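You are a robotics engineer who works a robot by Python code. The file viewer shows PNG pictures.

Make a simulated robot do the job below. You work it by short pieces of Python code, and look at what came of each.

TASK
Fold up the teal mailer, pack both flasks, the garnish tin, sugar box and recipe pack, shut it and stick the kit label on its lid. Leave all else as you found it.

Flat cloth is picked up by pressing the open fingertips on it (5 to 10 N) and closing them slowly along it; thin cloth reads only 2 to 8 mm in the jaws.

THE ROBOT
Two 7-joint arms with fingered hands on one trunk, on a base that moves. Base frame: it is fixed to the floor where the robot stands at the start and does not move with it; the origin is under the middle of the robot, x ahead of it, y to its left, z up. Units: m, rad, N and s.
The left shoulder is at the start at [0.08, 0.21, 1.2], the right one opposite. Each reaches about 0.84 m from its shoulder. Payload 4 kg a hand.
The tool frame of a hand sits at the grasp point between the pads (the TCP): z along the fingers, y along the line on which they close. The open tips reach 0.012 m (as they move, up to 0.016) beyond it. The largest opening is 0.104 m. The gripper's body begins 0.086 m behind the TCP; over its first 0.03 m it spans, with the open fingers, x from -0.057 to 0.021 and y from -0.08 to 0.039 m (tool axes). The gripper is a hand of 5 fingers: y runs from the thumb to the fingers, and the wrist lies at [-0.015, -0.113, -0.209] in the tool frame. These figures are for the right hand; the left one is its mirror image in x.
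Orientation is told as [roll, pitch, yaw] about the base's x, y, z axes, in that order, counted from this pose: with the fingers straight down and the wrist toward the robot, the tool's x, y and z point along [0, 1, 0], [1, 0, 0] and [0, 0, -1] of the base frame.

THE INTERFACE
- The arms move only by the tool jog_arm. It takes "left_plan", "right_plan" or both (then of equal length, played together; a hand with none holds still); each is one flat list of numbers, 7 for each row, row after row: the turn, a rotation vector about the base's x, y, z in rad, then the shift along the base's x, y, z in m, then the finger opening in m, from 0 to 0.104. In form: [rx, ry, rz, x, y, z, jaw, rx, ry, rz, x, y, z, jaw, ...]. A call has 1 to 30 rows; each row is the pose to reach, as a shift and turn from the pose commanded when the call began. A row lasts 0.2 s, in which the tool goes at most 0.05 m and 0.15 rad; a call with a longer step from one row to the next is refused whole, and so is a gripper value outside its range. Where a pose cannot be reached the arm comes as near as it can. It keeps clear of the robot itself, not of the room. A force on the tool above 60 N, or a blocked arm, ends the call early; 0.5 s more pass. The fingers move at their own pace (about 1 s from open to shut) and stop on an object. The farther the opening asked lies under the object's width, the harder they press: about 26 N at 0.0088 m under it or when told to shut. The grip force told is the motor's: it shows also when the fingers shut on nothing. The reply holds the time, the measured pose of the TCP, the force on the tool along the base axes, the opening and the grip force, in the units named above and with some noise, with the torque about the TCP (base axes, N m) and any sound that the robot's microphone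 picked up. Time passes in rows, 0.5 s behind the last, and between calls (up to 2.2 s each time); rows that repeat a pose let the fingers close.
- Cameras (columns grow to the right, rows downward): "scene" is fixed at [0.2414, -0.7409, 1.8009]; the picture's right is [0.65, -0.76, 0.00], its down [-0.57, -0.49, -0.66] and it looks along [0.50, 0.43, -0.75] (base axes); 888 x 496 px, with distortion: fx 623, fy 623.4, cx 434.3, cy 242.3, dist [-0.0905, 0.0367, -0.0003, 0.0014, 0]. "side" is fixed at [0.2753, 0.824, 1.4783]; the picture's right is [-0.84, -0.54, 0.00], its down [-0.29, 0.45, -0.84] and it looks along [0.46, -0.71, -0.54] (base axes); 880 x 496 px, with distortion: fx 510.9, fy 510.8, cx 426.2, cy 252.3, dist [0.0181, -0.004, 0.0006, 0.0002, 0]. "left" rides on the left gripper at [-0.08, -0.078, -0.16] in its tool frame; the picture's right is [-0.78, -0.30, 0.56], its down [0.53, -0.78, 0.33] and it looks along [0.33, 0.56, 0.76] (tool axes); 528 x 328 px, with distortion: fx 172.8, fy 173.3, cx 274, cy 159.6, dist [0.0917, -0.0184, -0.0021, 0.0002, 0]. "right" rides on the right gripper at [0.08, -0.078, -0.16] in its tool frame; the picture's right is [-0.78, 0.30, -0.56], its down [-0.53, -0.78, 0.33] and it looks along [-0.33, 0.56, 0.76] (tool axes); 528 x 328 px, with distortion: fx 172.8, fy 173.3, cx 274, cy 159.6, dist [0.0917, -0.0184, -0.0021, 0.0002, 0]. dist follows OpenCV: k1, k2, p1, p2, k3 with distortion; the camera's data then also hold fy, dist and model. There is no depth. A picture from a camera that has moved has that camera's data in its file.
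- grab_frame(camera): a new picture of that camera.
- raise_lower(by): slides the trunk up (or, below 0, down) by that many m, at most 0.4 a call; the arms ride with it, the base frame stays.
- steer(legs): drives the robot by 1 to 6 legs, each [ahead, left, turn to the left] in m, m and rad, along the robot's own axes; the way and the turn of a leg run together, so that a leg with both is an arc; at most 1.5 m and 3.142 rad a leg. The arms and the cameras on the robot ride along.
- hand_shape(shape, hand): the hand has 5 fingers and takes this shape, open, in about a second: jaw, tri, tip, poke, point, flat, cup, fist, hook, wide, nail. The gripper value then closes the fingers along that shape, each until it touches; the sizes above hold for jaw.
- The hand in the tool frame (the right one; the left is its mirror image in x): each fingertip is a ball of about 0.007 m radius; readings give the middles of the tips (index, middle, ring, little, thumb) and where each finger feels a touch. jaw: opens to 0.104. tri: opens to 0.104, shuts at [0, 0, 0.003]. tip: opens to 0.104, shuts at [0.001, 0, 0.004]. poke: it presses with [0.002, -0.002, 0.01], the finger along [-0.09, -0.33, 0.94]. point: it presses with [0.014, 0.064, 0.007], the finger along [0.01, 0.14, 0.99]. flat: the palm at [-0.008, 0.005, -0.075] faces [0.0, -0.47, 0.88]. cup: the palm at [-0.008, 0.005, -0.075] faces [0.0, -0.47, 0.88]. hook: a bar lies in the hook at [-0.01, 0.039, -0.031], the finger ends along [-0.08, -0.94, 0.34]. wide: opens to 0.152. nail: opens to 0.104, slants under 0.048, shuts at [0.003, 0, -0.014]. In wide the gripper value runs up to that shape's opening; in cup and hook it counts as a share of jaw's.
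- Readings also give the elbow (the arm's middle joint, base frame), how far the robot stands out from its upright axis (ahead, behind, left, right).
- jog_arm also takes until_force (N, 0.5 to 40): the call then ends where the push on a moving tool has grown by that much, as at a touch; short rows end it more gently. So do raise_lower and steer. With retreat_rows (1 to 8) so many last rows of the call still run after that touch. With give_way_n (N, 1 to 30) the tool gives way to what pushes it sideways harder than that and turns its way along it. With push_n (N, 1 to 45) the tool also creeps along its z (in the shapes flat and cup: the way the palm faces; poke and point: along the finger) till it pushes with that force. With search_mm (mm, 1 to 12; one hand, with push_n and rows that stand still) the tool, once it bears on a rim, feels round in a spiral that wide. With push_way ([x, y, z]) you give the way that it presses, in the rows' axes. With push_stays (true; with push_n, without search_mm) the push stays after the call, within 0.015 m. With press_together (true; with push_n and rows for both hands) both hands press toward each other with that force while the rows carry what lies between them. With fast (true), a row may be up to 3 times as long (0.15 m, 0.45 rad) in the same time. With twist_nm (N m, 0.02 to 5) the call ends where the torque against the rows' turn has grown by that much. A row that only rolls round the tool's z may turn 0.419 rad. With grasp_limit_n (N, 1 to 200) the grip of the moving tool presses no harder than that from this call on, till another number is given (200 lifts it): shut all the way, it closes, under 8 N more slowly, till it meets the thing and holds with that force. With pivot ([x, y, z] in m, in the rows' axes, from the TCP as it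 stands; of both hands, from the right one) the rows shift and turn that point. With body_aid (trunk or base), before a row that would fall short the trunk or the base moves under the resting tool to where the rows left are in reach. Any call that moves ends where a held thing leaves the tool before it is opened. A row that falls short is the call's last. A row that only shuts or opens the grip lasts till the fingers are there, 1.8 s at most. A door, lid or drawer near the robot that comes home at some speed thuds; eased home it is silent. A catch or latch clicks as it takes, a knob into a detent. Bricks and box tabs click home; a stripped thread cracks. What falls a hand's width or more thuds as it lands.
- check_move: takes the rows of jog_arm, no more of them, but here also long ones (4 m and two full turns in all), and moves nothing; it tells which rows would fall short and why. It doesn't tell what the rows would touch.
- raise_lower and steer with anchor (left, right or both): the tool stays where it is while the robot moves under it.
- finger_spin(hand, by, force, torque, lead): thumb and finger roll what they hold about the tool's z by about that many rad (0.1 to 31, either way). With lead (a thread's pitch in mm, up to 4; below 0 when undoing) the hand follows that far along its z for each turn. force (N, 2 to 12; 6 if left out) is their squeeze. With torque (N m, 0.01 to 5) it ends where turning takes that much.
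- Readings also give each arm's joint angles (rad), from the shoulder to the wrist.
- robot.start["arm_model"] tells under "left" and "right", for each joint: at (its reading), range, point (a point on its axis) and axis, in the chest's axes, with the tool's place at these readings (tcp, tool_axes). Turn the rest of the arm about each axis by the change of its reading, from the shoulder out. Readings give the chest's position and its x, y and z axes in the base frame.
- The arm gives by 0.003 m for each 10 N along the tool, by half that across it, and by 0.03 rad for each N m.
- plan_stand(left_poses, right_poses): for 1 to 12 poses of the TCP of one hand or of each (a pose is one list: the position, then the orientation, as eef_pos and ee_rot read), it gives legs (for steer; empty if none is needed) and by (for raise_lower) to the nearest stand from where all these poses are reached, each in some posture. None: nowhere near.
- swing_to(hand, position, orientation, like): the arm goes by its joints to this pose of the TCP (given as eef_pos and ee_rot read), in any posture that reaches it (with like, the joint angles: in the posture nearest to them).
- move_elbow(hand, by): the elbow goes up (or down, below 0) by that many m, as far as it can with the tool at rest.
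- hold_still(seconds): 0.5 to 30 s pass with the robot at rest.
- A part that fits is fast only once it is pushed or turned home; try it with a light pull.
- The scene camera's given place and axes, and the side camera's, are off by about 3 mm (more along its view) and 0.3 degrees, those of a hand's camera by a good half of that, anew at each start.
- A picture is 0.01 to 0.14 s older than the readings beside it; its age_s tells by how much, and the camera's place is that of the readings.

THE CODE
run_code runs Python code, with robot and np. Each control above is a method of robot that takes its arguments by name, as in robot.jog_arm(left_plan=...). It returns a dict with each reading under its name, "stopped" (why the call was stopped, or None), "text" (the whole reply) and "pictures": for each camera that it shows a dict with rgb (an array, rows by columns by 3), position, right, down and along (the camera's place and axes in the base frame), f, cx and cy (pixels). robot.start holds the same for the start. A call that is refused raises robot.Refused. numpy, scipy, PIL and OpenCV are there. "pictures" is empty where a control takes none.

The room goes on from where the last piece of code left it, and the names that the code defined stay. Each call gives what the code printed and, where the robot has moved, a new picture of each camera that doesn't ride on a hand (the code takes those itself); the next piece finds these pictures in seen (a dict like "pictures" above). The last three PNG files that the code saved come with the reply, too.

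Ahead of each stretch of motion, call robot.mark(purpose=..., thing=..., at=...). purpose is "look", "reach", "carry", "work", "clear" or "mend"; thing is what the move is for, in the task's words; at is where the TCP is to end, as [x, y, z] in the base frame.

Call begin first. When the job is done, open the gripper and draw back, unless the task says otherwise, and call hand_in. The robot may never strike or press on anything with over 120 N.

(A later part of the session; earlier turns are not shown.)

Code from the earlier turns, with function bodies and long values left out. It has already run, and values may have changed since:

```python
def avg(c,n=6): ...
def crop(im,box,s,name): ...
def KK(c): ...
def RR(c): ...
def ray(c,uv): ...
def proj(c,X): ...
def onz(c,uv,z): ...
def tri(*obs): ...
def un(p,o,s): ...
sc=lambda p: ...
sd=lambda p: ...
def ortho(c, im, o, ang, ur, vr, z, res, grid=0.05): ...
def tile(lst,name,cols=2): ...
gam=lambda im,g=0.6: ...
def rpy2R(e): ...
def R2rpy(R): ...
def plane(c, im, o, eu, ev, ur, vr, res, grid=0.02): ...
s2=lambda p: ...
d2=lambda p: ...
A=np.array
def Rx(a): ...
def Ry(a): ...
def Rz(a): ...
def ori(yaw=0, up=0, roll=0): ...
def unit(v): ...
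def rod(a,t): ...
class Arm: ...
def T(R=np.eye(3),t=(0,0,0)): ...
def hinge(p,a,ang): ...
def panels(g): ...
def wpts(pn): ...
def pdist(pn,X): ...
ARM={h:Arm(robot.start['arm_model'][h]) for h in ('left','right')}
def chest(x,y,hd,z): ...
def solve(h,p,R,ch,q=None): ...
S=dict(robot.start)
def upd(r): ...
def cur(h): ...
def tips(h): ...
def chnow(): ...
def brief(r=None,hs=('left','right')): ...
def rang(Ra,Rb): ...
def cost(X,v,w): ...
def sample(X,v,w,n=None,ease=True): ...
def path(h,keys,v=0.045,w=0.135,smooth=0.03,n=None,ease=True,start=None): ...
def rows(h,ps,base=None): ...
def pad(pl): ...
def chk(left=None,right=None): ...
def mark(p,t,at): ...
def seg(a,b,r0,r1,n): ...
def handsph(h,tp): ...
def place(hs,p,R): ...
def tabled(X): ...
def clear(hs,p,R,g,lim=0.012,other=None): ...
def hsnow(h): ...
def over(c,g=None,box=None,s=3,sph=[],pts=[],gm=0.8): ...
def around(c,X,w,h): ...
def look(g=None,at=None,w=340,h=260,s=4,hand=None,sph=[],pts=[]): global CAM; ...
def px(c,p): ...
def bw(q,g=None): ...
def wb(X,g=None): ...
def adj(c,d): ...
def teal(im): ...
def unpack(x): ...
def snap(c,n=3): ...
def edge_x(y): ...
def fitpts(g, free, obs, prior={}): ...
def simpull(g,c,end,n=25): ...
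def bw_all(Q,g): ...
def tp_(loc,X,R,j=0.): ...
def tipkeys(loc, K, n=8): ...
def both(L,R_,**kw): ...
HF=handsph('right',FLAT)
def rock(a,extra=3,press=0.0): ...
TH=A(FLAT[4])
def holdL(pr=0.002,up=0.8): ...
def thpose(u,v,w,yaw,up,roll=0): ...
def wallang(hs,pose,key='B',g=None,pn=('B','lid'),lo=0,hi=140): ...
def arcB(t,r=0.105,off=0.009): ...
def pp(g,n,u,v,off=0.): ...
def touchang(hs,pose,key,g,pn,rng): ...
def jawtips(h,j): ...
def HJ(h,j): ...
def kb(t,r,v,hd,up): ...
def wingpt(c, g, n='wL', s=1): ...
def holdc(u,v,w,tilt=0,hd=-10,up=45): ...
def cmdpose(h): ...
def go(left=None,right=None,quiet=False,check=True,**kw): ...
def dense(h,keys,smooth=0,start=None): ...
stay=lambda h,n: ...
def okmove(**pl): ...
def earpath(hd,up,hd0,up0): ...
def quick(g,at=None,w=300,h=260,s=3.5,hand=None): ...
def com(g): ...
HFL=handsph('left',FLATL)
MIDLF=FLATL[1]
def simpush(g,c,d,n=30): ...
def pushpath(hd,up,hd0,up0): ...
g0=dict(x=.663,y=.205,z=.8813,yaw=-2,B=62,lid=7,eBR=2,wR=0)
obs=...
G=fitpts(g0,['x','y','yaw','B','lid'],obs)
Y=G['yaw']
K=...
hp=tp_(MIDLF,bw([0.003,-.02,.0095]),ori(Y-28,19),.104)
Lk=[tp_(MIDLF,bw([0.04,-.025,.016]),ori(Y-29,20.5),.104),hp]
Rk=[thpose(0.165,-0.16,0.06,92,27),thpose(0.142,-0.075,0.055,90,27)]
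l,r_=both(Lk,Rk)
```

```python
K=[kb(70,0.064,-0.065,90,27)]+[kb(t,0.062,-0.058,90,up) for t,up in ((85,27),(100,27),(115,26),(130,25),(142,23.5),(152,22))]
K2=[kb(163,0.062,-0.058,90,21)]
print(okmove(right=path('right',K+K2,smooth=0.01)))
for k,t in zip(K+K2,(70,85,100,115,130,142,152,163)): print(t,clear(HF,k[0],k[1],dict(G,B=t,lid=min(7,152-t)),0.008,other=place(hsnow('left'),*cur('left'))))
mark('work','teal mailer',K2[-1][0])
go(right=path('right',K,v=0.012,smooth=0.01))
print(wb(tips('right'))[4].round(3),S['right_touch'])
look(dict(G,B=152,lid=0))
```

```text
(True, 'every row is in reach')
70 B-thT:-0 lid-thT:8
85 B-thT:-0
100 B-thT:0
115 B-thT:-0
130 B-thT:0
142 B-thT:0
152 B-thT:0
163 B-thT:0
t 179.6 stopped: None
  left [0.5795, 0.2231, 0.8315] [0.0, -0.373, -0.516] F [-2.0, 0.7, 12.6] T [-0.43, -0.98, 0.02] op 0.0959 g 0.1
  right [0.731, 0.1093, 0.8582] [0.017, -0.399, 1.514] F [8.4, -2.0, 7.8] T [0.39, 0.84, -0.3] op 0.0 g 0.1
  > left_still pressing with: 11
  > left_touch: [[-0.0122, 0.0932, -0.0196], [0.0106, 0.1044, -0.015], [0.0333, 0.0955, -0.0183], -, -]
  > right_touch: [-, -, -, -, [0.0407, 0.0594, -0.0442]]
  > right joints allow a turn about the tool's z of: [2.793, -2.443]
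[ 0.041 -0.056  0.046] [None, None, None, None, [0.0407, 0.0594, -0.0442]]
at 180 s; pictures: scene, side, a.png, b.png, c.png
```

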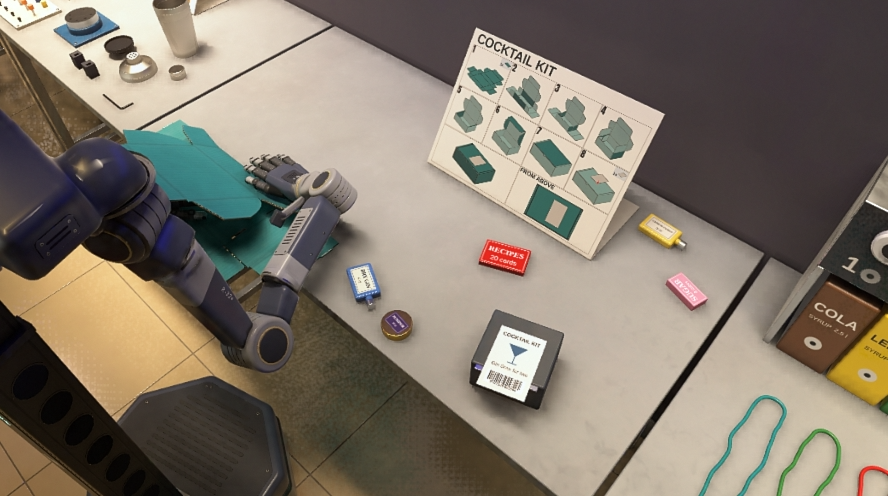

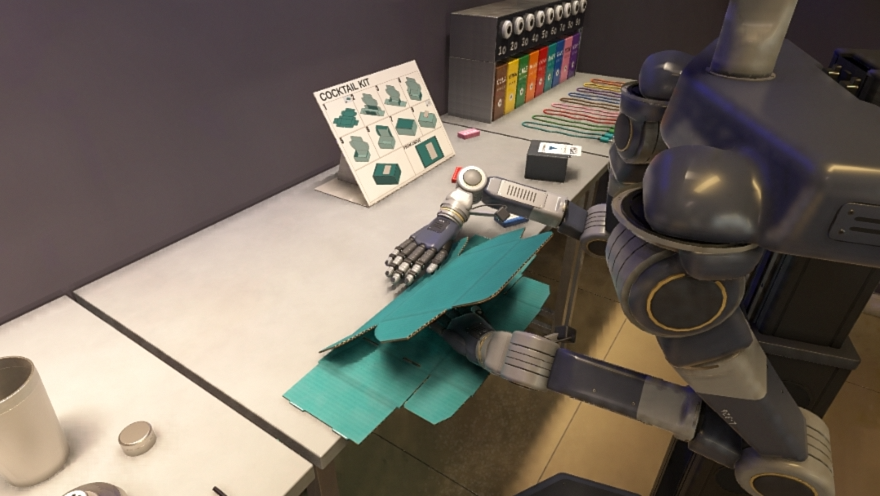

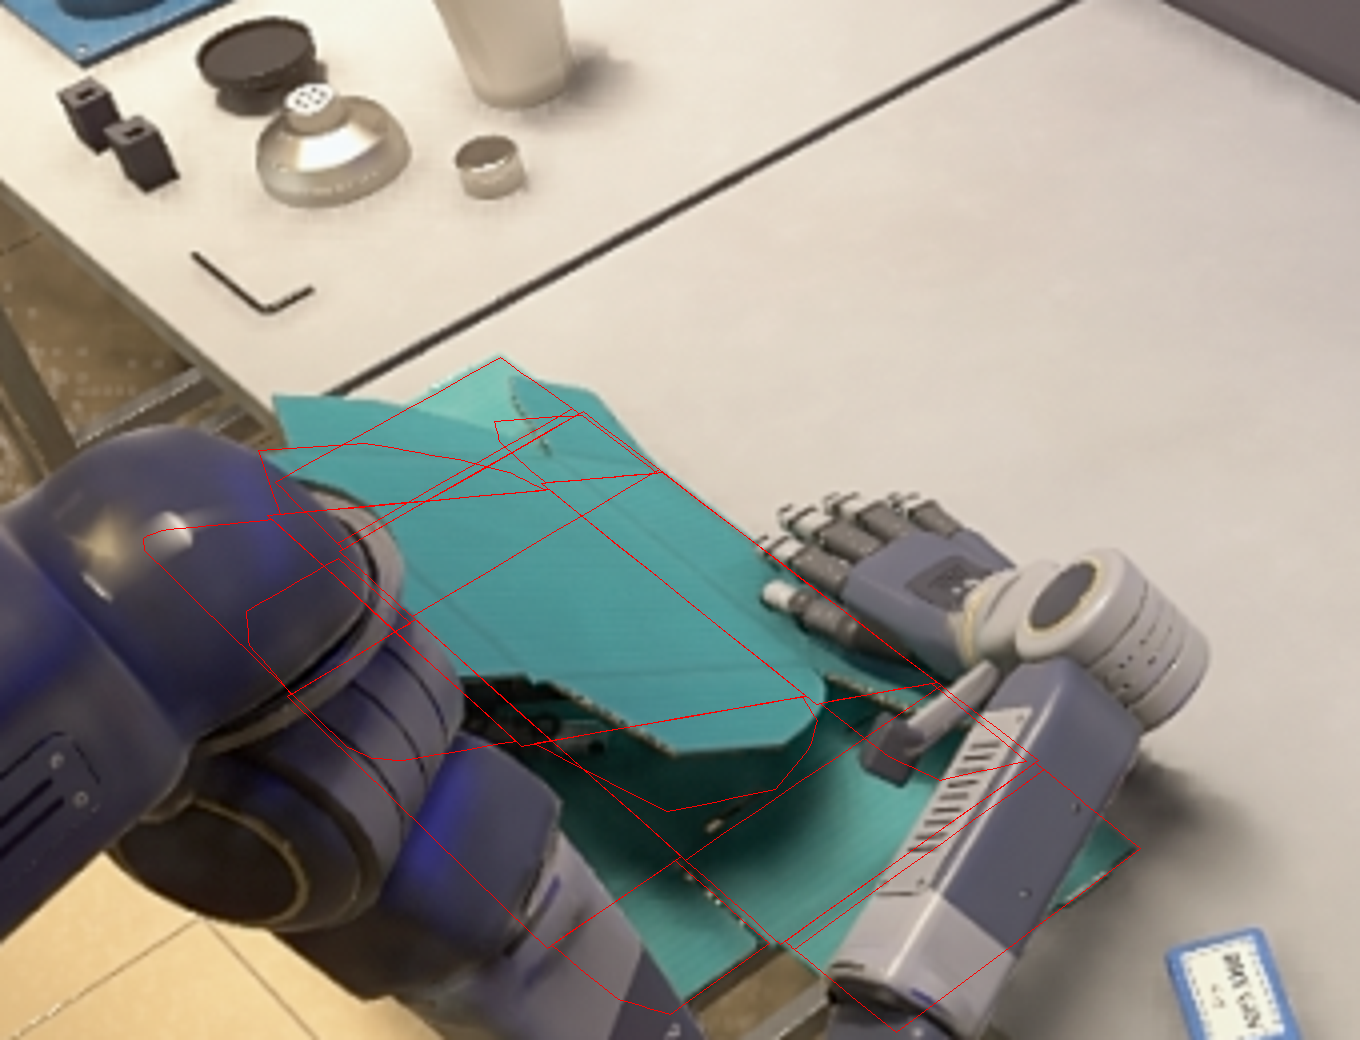

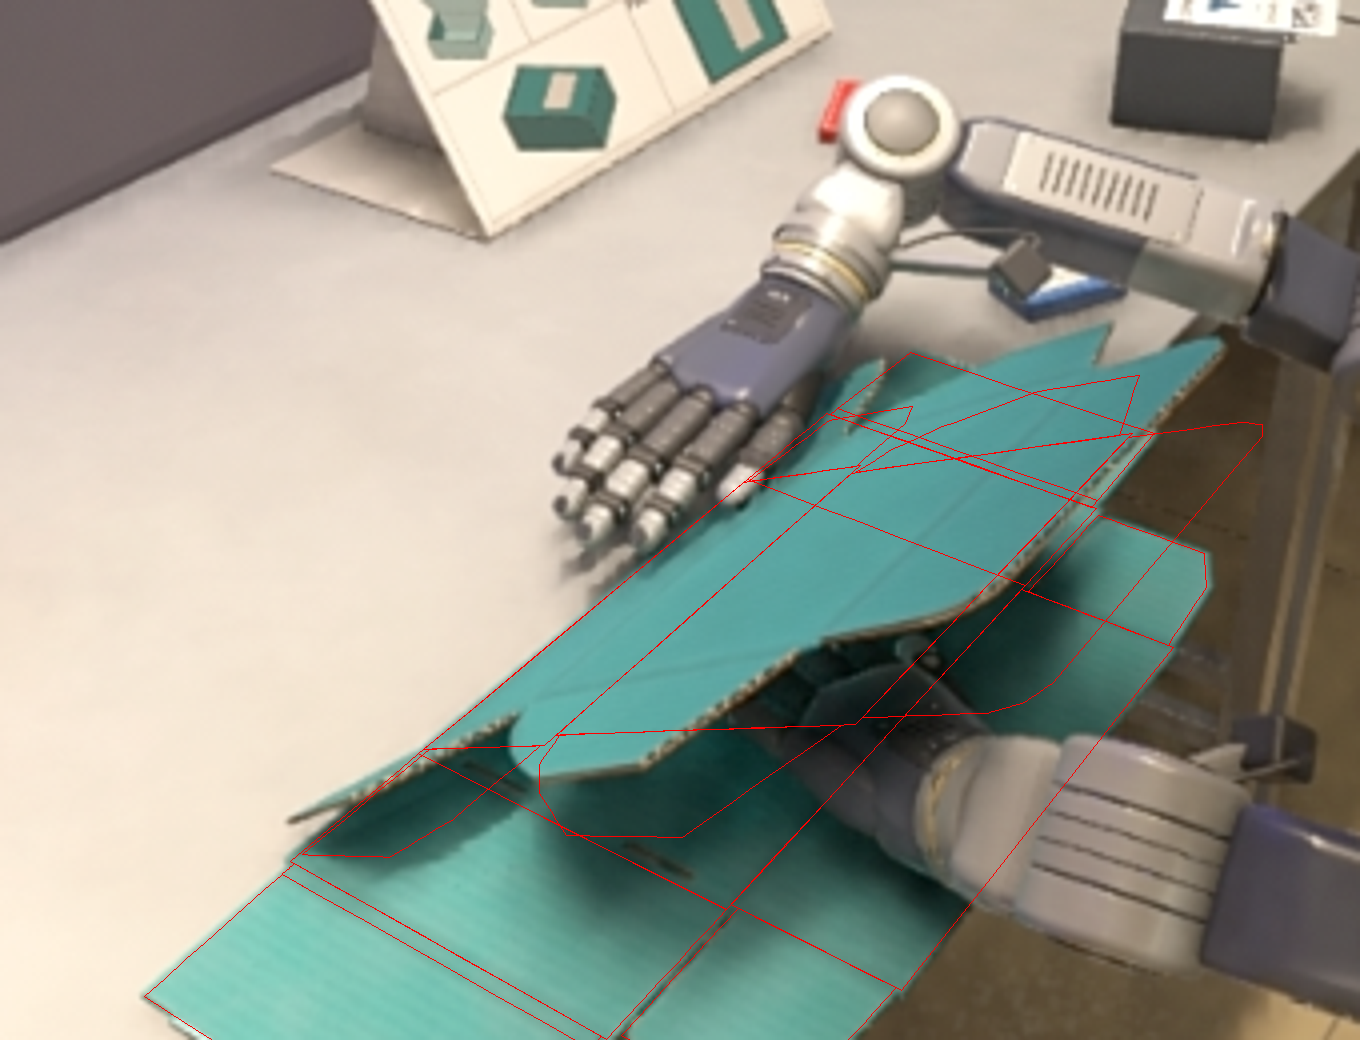

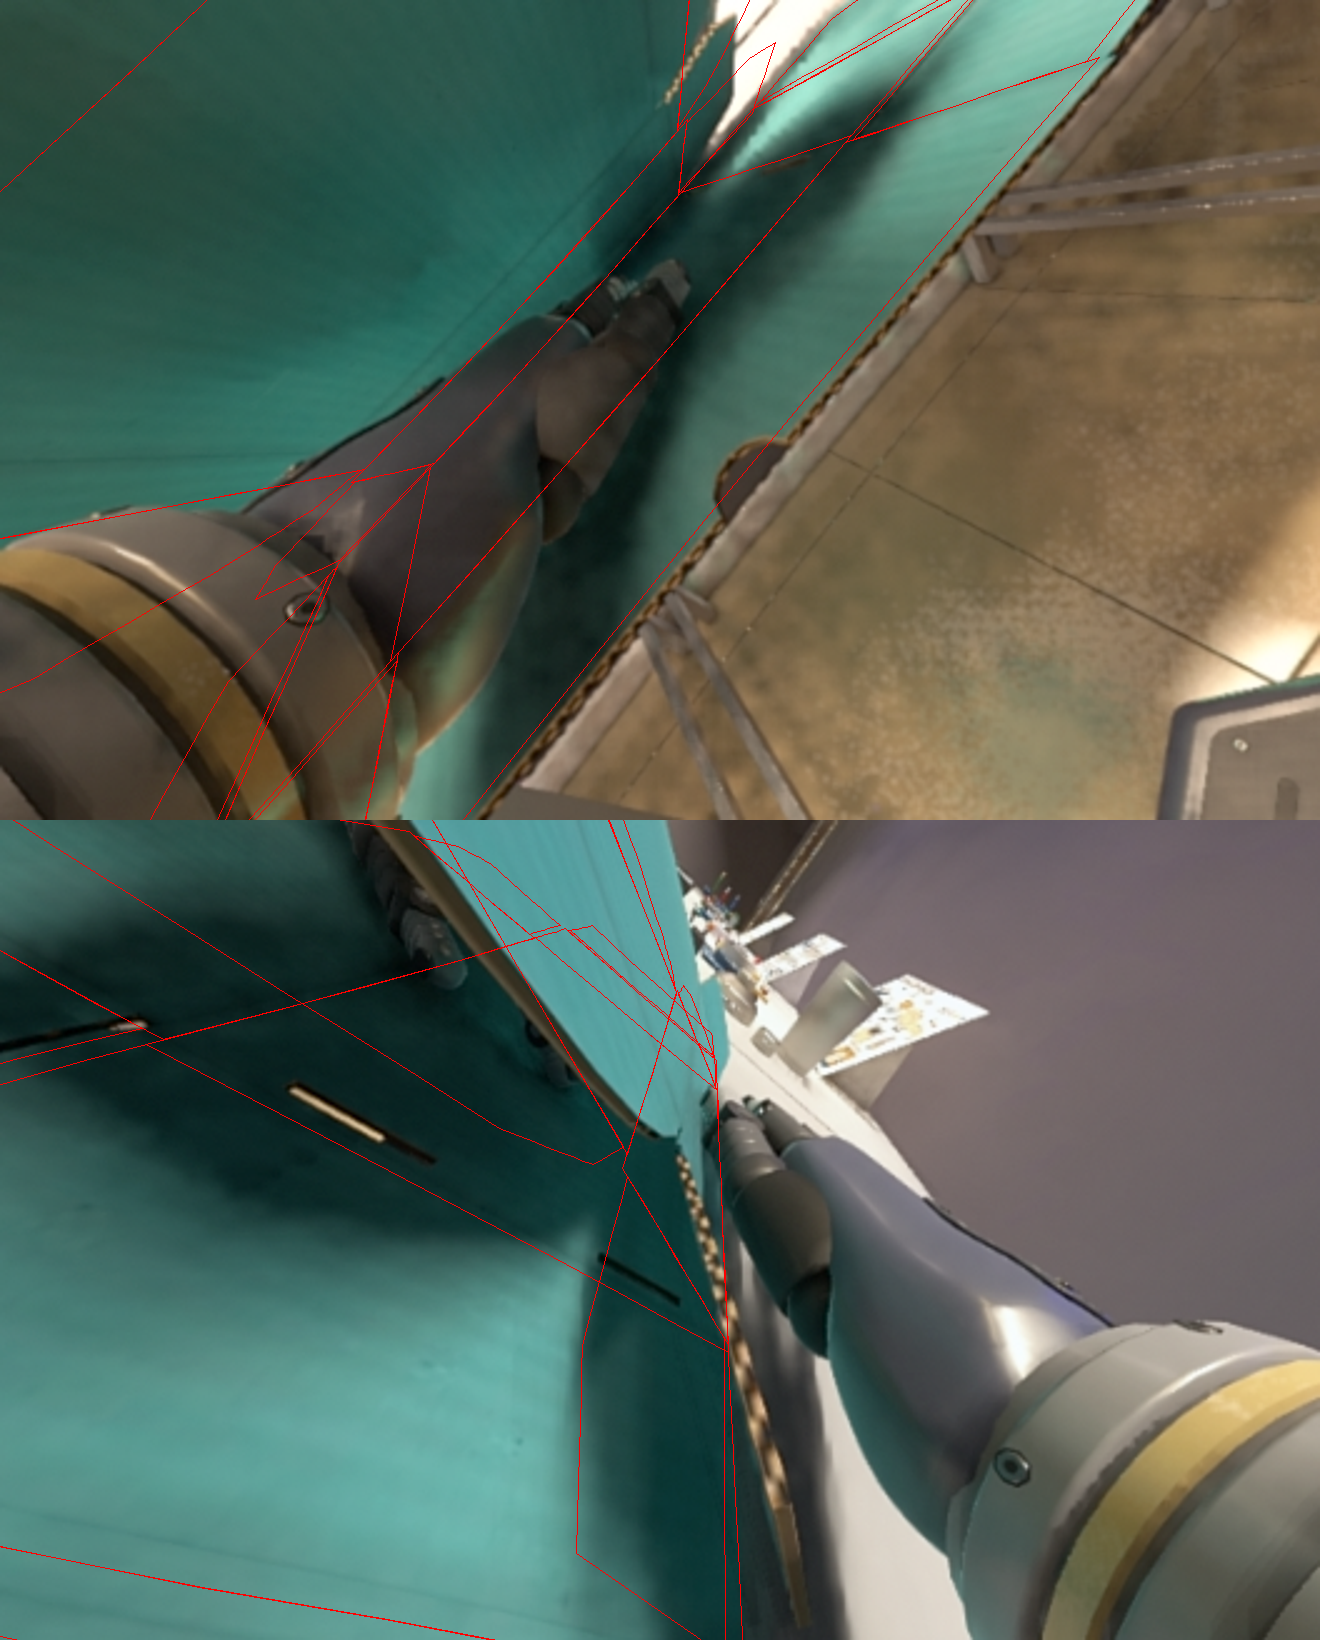

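```python
obs=[('wL',(.287,.186),'scene',(274,395)),('wR',(.287,-.186),'scene',(677,752)),('eBL',(.141,.2015),'scene',(510,377)),('wR',(.287,-.186),'side',(1110,324)),('wL',(.287,.186),'side',(648,765)),('eBL',(.141,.2015),'side',(289,820)),('eBR',(.141,-.2015),'side',(884,360)),('B',(.1585,.1165),'side',(520,712))]
g=fitpts(dict(G,B=135),['B','lid'],obs)
go(right=path('right',[kb(139,0.061,-0.058,90,23.5)],v=0.008))
for i in range(3):
    r=upd(robot.hold_still(seconds=3));print(S['time_s'],S['right_mean force'],wb(tips('right'))[4].round(4))
look(g)
```

```text
{'B': 131.0234, 'lid': 20.5374} res [ 0.9  2.7  2.3  0.8  2.4 17.7  3.2  8.8]
t 180.7 stopped: None
  left [0.5784, 0.2242, 0.8318] [0.0, -0.372, -0.521] F [-1.8, -1.4, 10.9] T [-0.28, -0.98, -0.1] op 0.0002 g 0.0
  right [0.7397, 0.1135, 0.8642] [0.026, -0.405, 1.523] F [5.8, 3.0, 3.7] T [0.01, 0.51, -0.32] op 0.0 g 0.0
  > left_still pressing with: 11
  > left_touch: [[-0.0121, 0.0938, -0.0184], [0.0096, 0.1046, -0.0157], [0.0333, 0.095, -0.0179], -, -]
  > right_touch: [-, -, -, -, [0.0491, 0.0579, -0.0377]]
  > right joints allow a turn about the tool's z of: [2.618, -2.443]
183.7 [3.91, -0.01, 3.47] [ 0.0409 -0.0573  0.0486]
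186.8 [1.46, -0.55, 1.36] [ 0.0466 -0.057   0.048 ]
189.8 [1.6, -0.07, 1.45] [ 0.0463 -0.0556  0.0482]
at 190 s; pictures: scene, side, a.png, b.png, c.png
```

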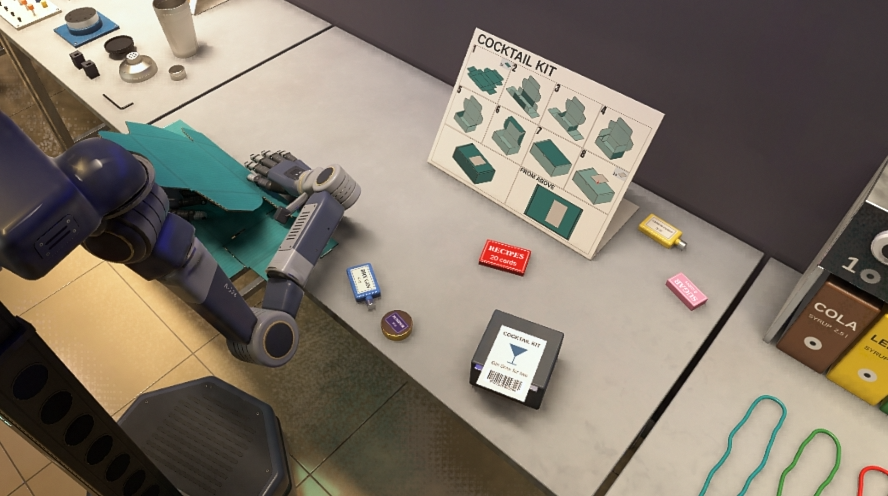

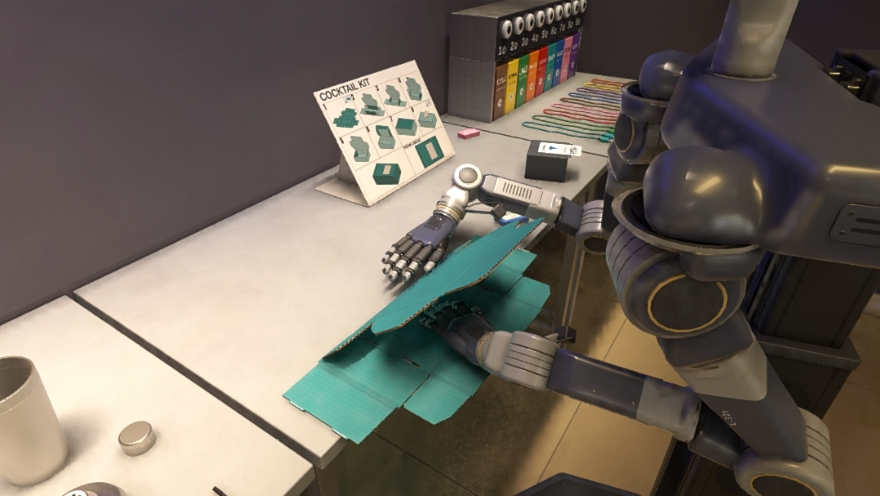

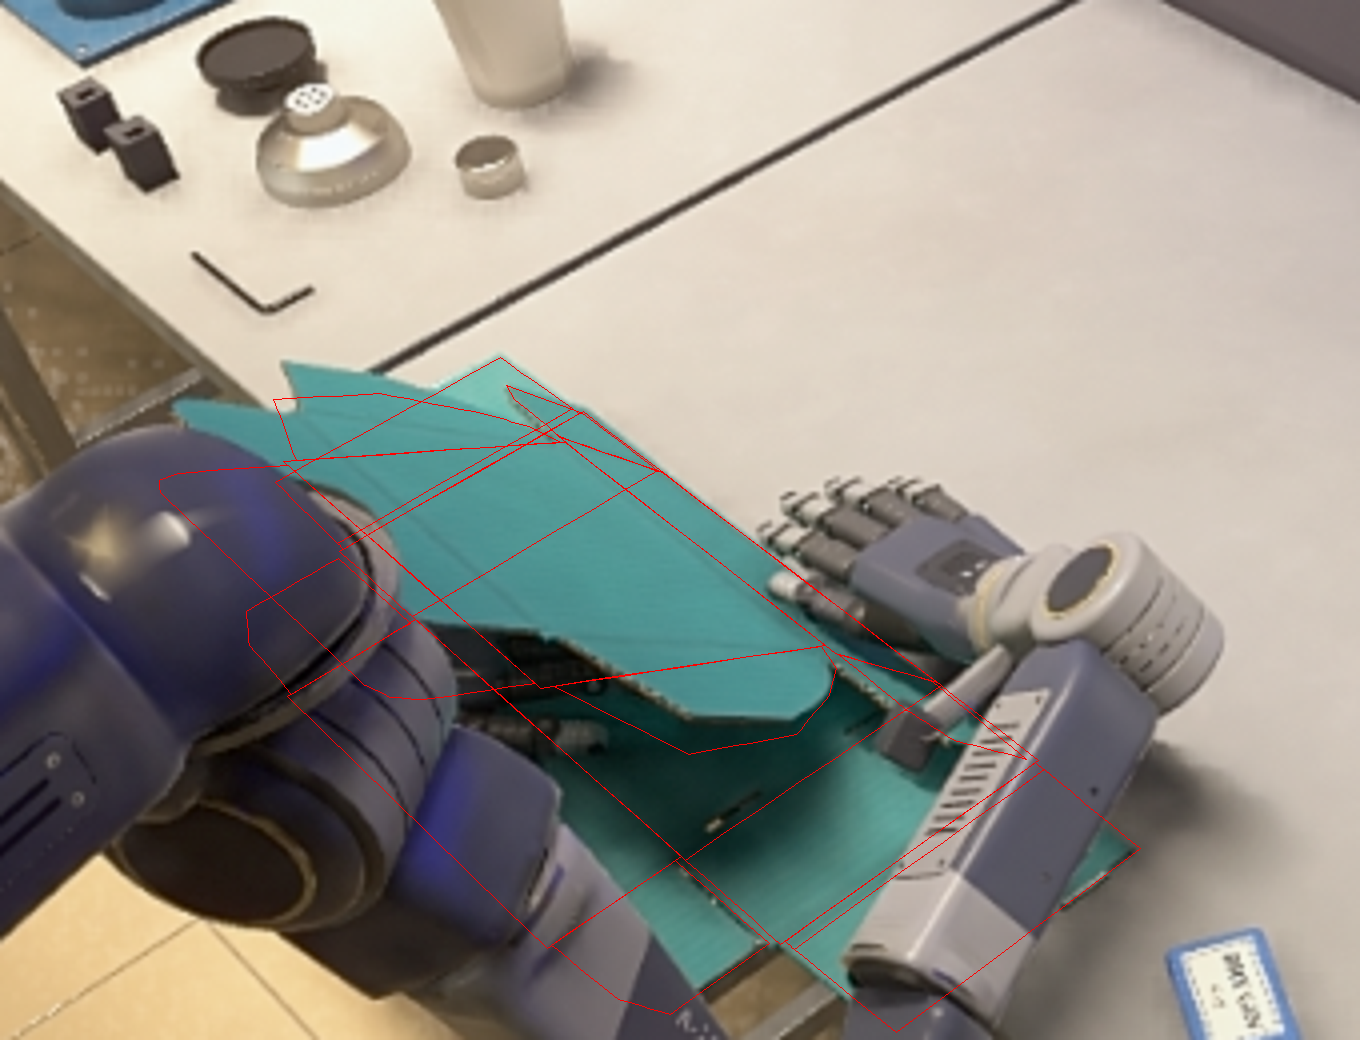

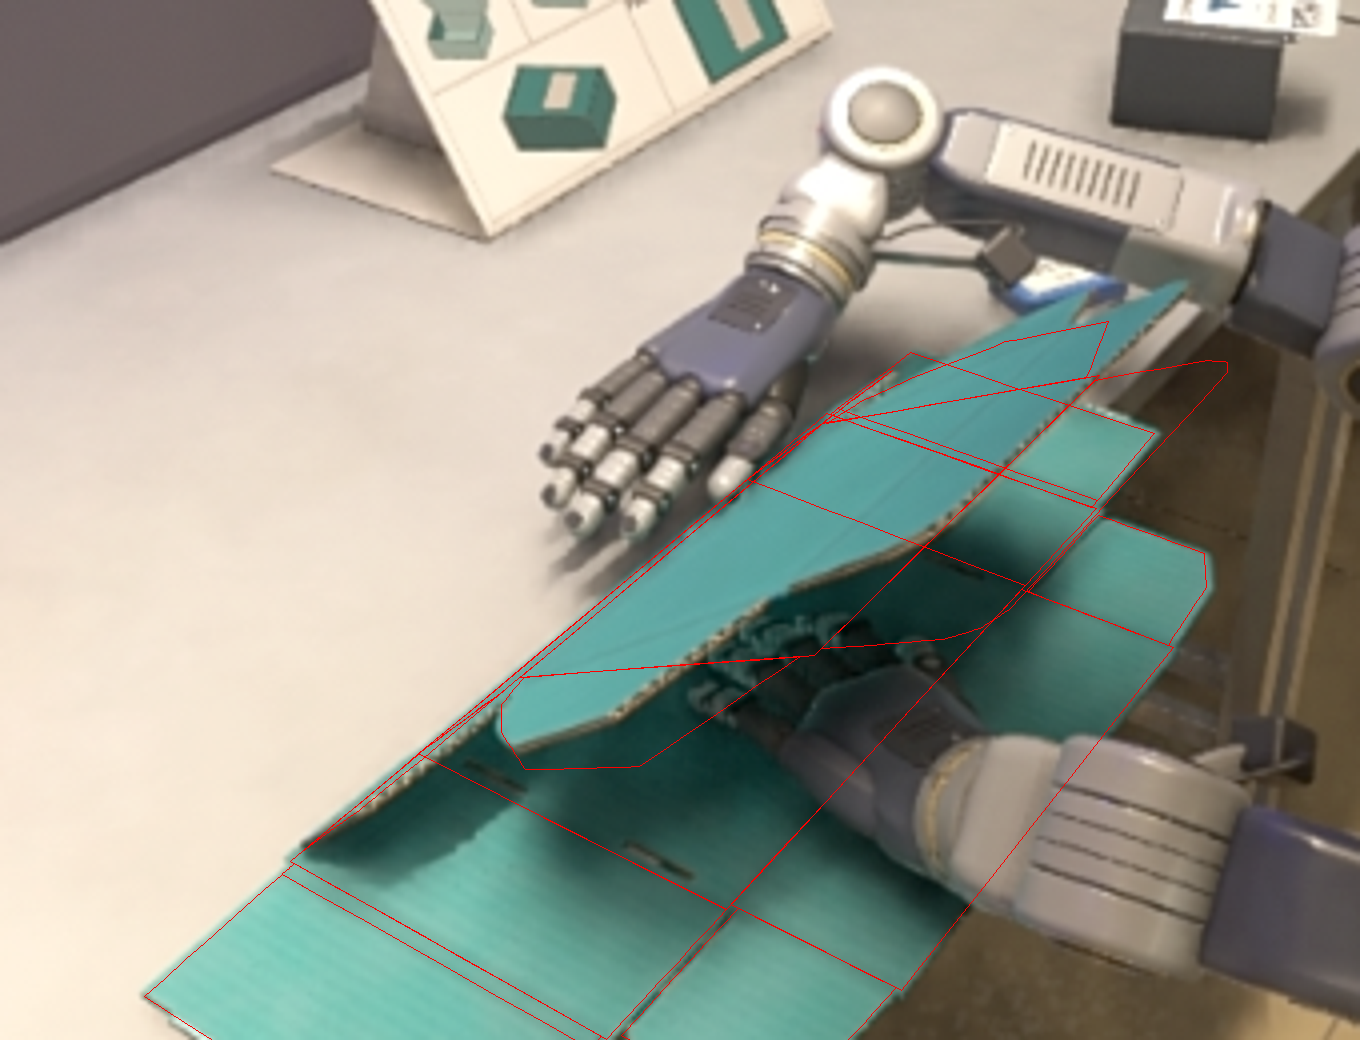

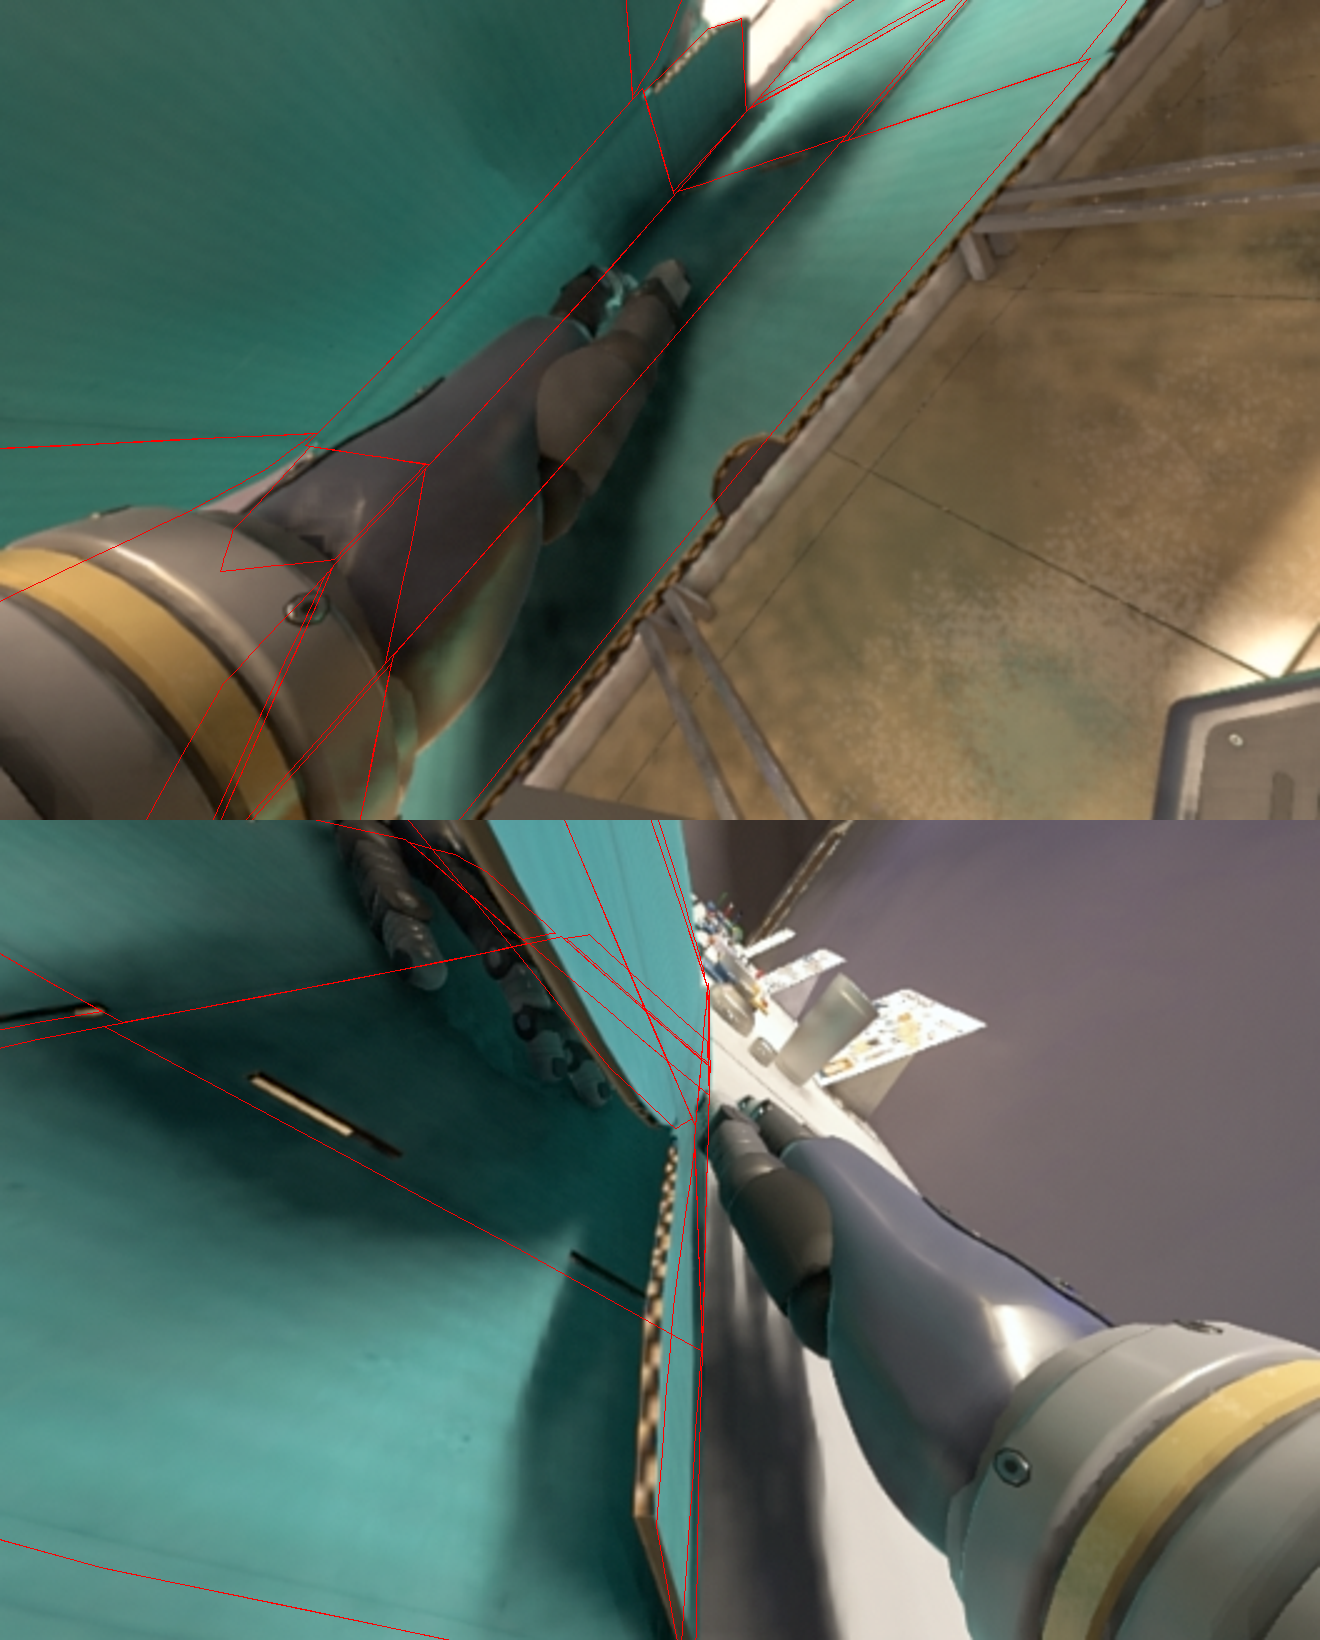

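```python
MIDR=A([-0.0114,0.1054,-0.0188])
def mp(h,u,v,w,hd,up,roll=0):
    m=A([-1,1,1]) if h=='left' else 1
    return tp_(MIDR*m,bw([u,v,w]),ori(Y+hd,up,roll),.104)
K=[kb(t,0.062,-0.058,90,up) for t,up in ((120,25),(105,26),(90,27),(75,27))]+[kb(62,0.06,-0.07,90,27)]
K2=[mp('right',0.172,-0.06,0.04,90,25),mp('right',0.165,-0.165,0.036,90,25)]
P=path('right',K,v=0.016,smooth=0.01,start=cmdpose('right')+(.104,));P2=path('right',K2,v=0.035,smooth=0.02,start=K[-1])
for k in P2: print(clear(HF,k[0],k[1],dict(G,B=66),0.012))
mark('clear','teal mailer',K2[-1][0])
go(right=P[:-1]+P2)
look(dict(G,B=72))
```

```text
B-thT:6
B-thT:9 eBR-thT:12
eBR-thT:9
eBR-thT:9
eBR-thT:9

t 193.4 stopped: None
  left [0.5794, 0.2221, 0.8326] [-0.001, -0.373, -0.518] F [-0.4, -0.5, 11.8] T [-0.43, -1.02, 0.02] op 0.0001 g 0.0
  right [0.8051, -0.0505, 0.8547] [0.0, -0.431, 1.542] F [0.3, -0.6, 0.6] T [0.0, -0.03, 0.02] op 0.0 g 0.0
  > left_still pressing with: 11
  > left_touch: [[-0.0126, 0.0941, -0.0196], [0.0111, 0.1041, -0.0149], [0.0324, 0.0957, -0.0173], -, -]
  > right joints allow a turn about the tool's z of: [4.189, -1.571]
at 193 s; pictures: scene, side, a.png, b.png, c.png
```

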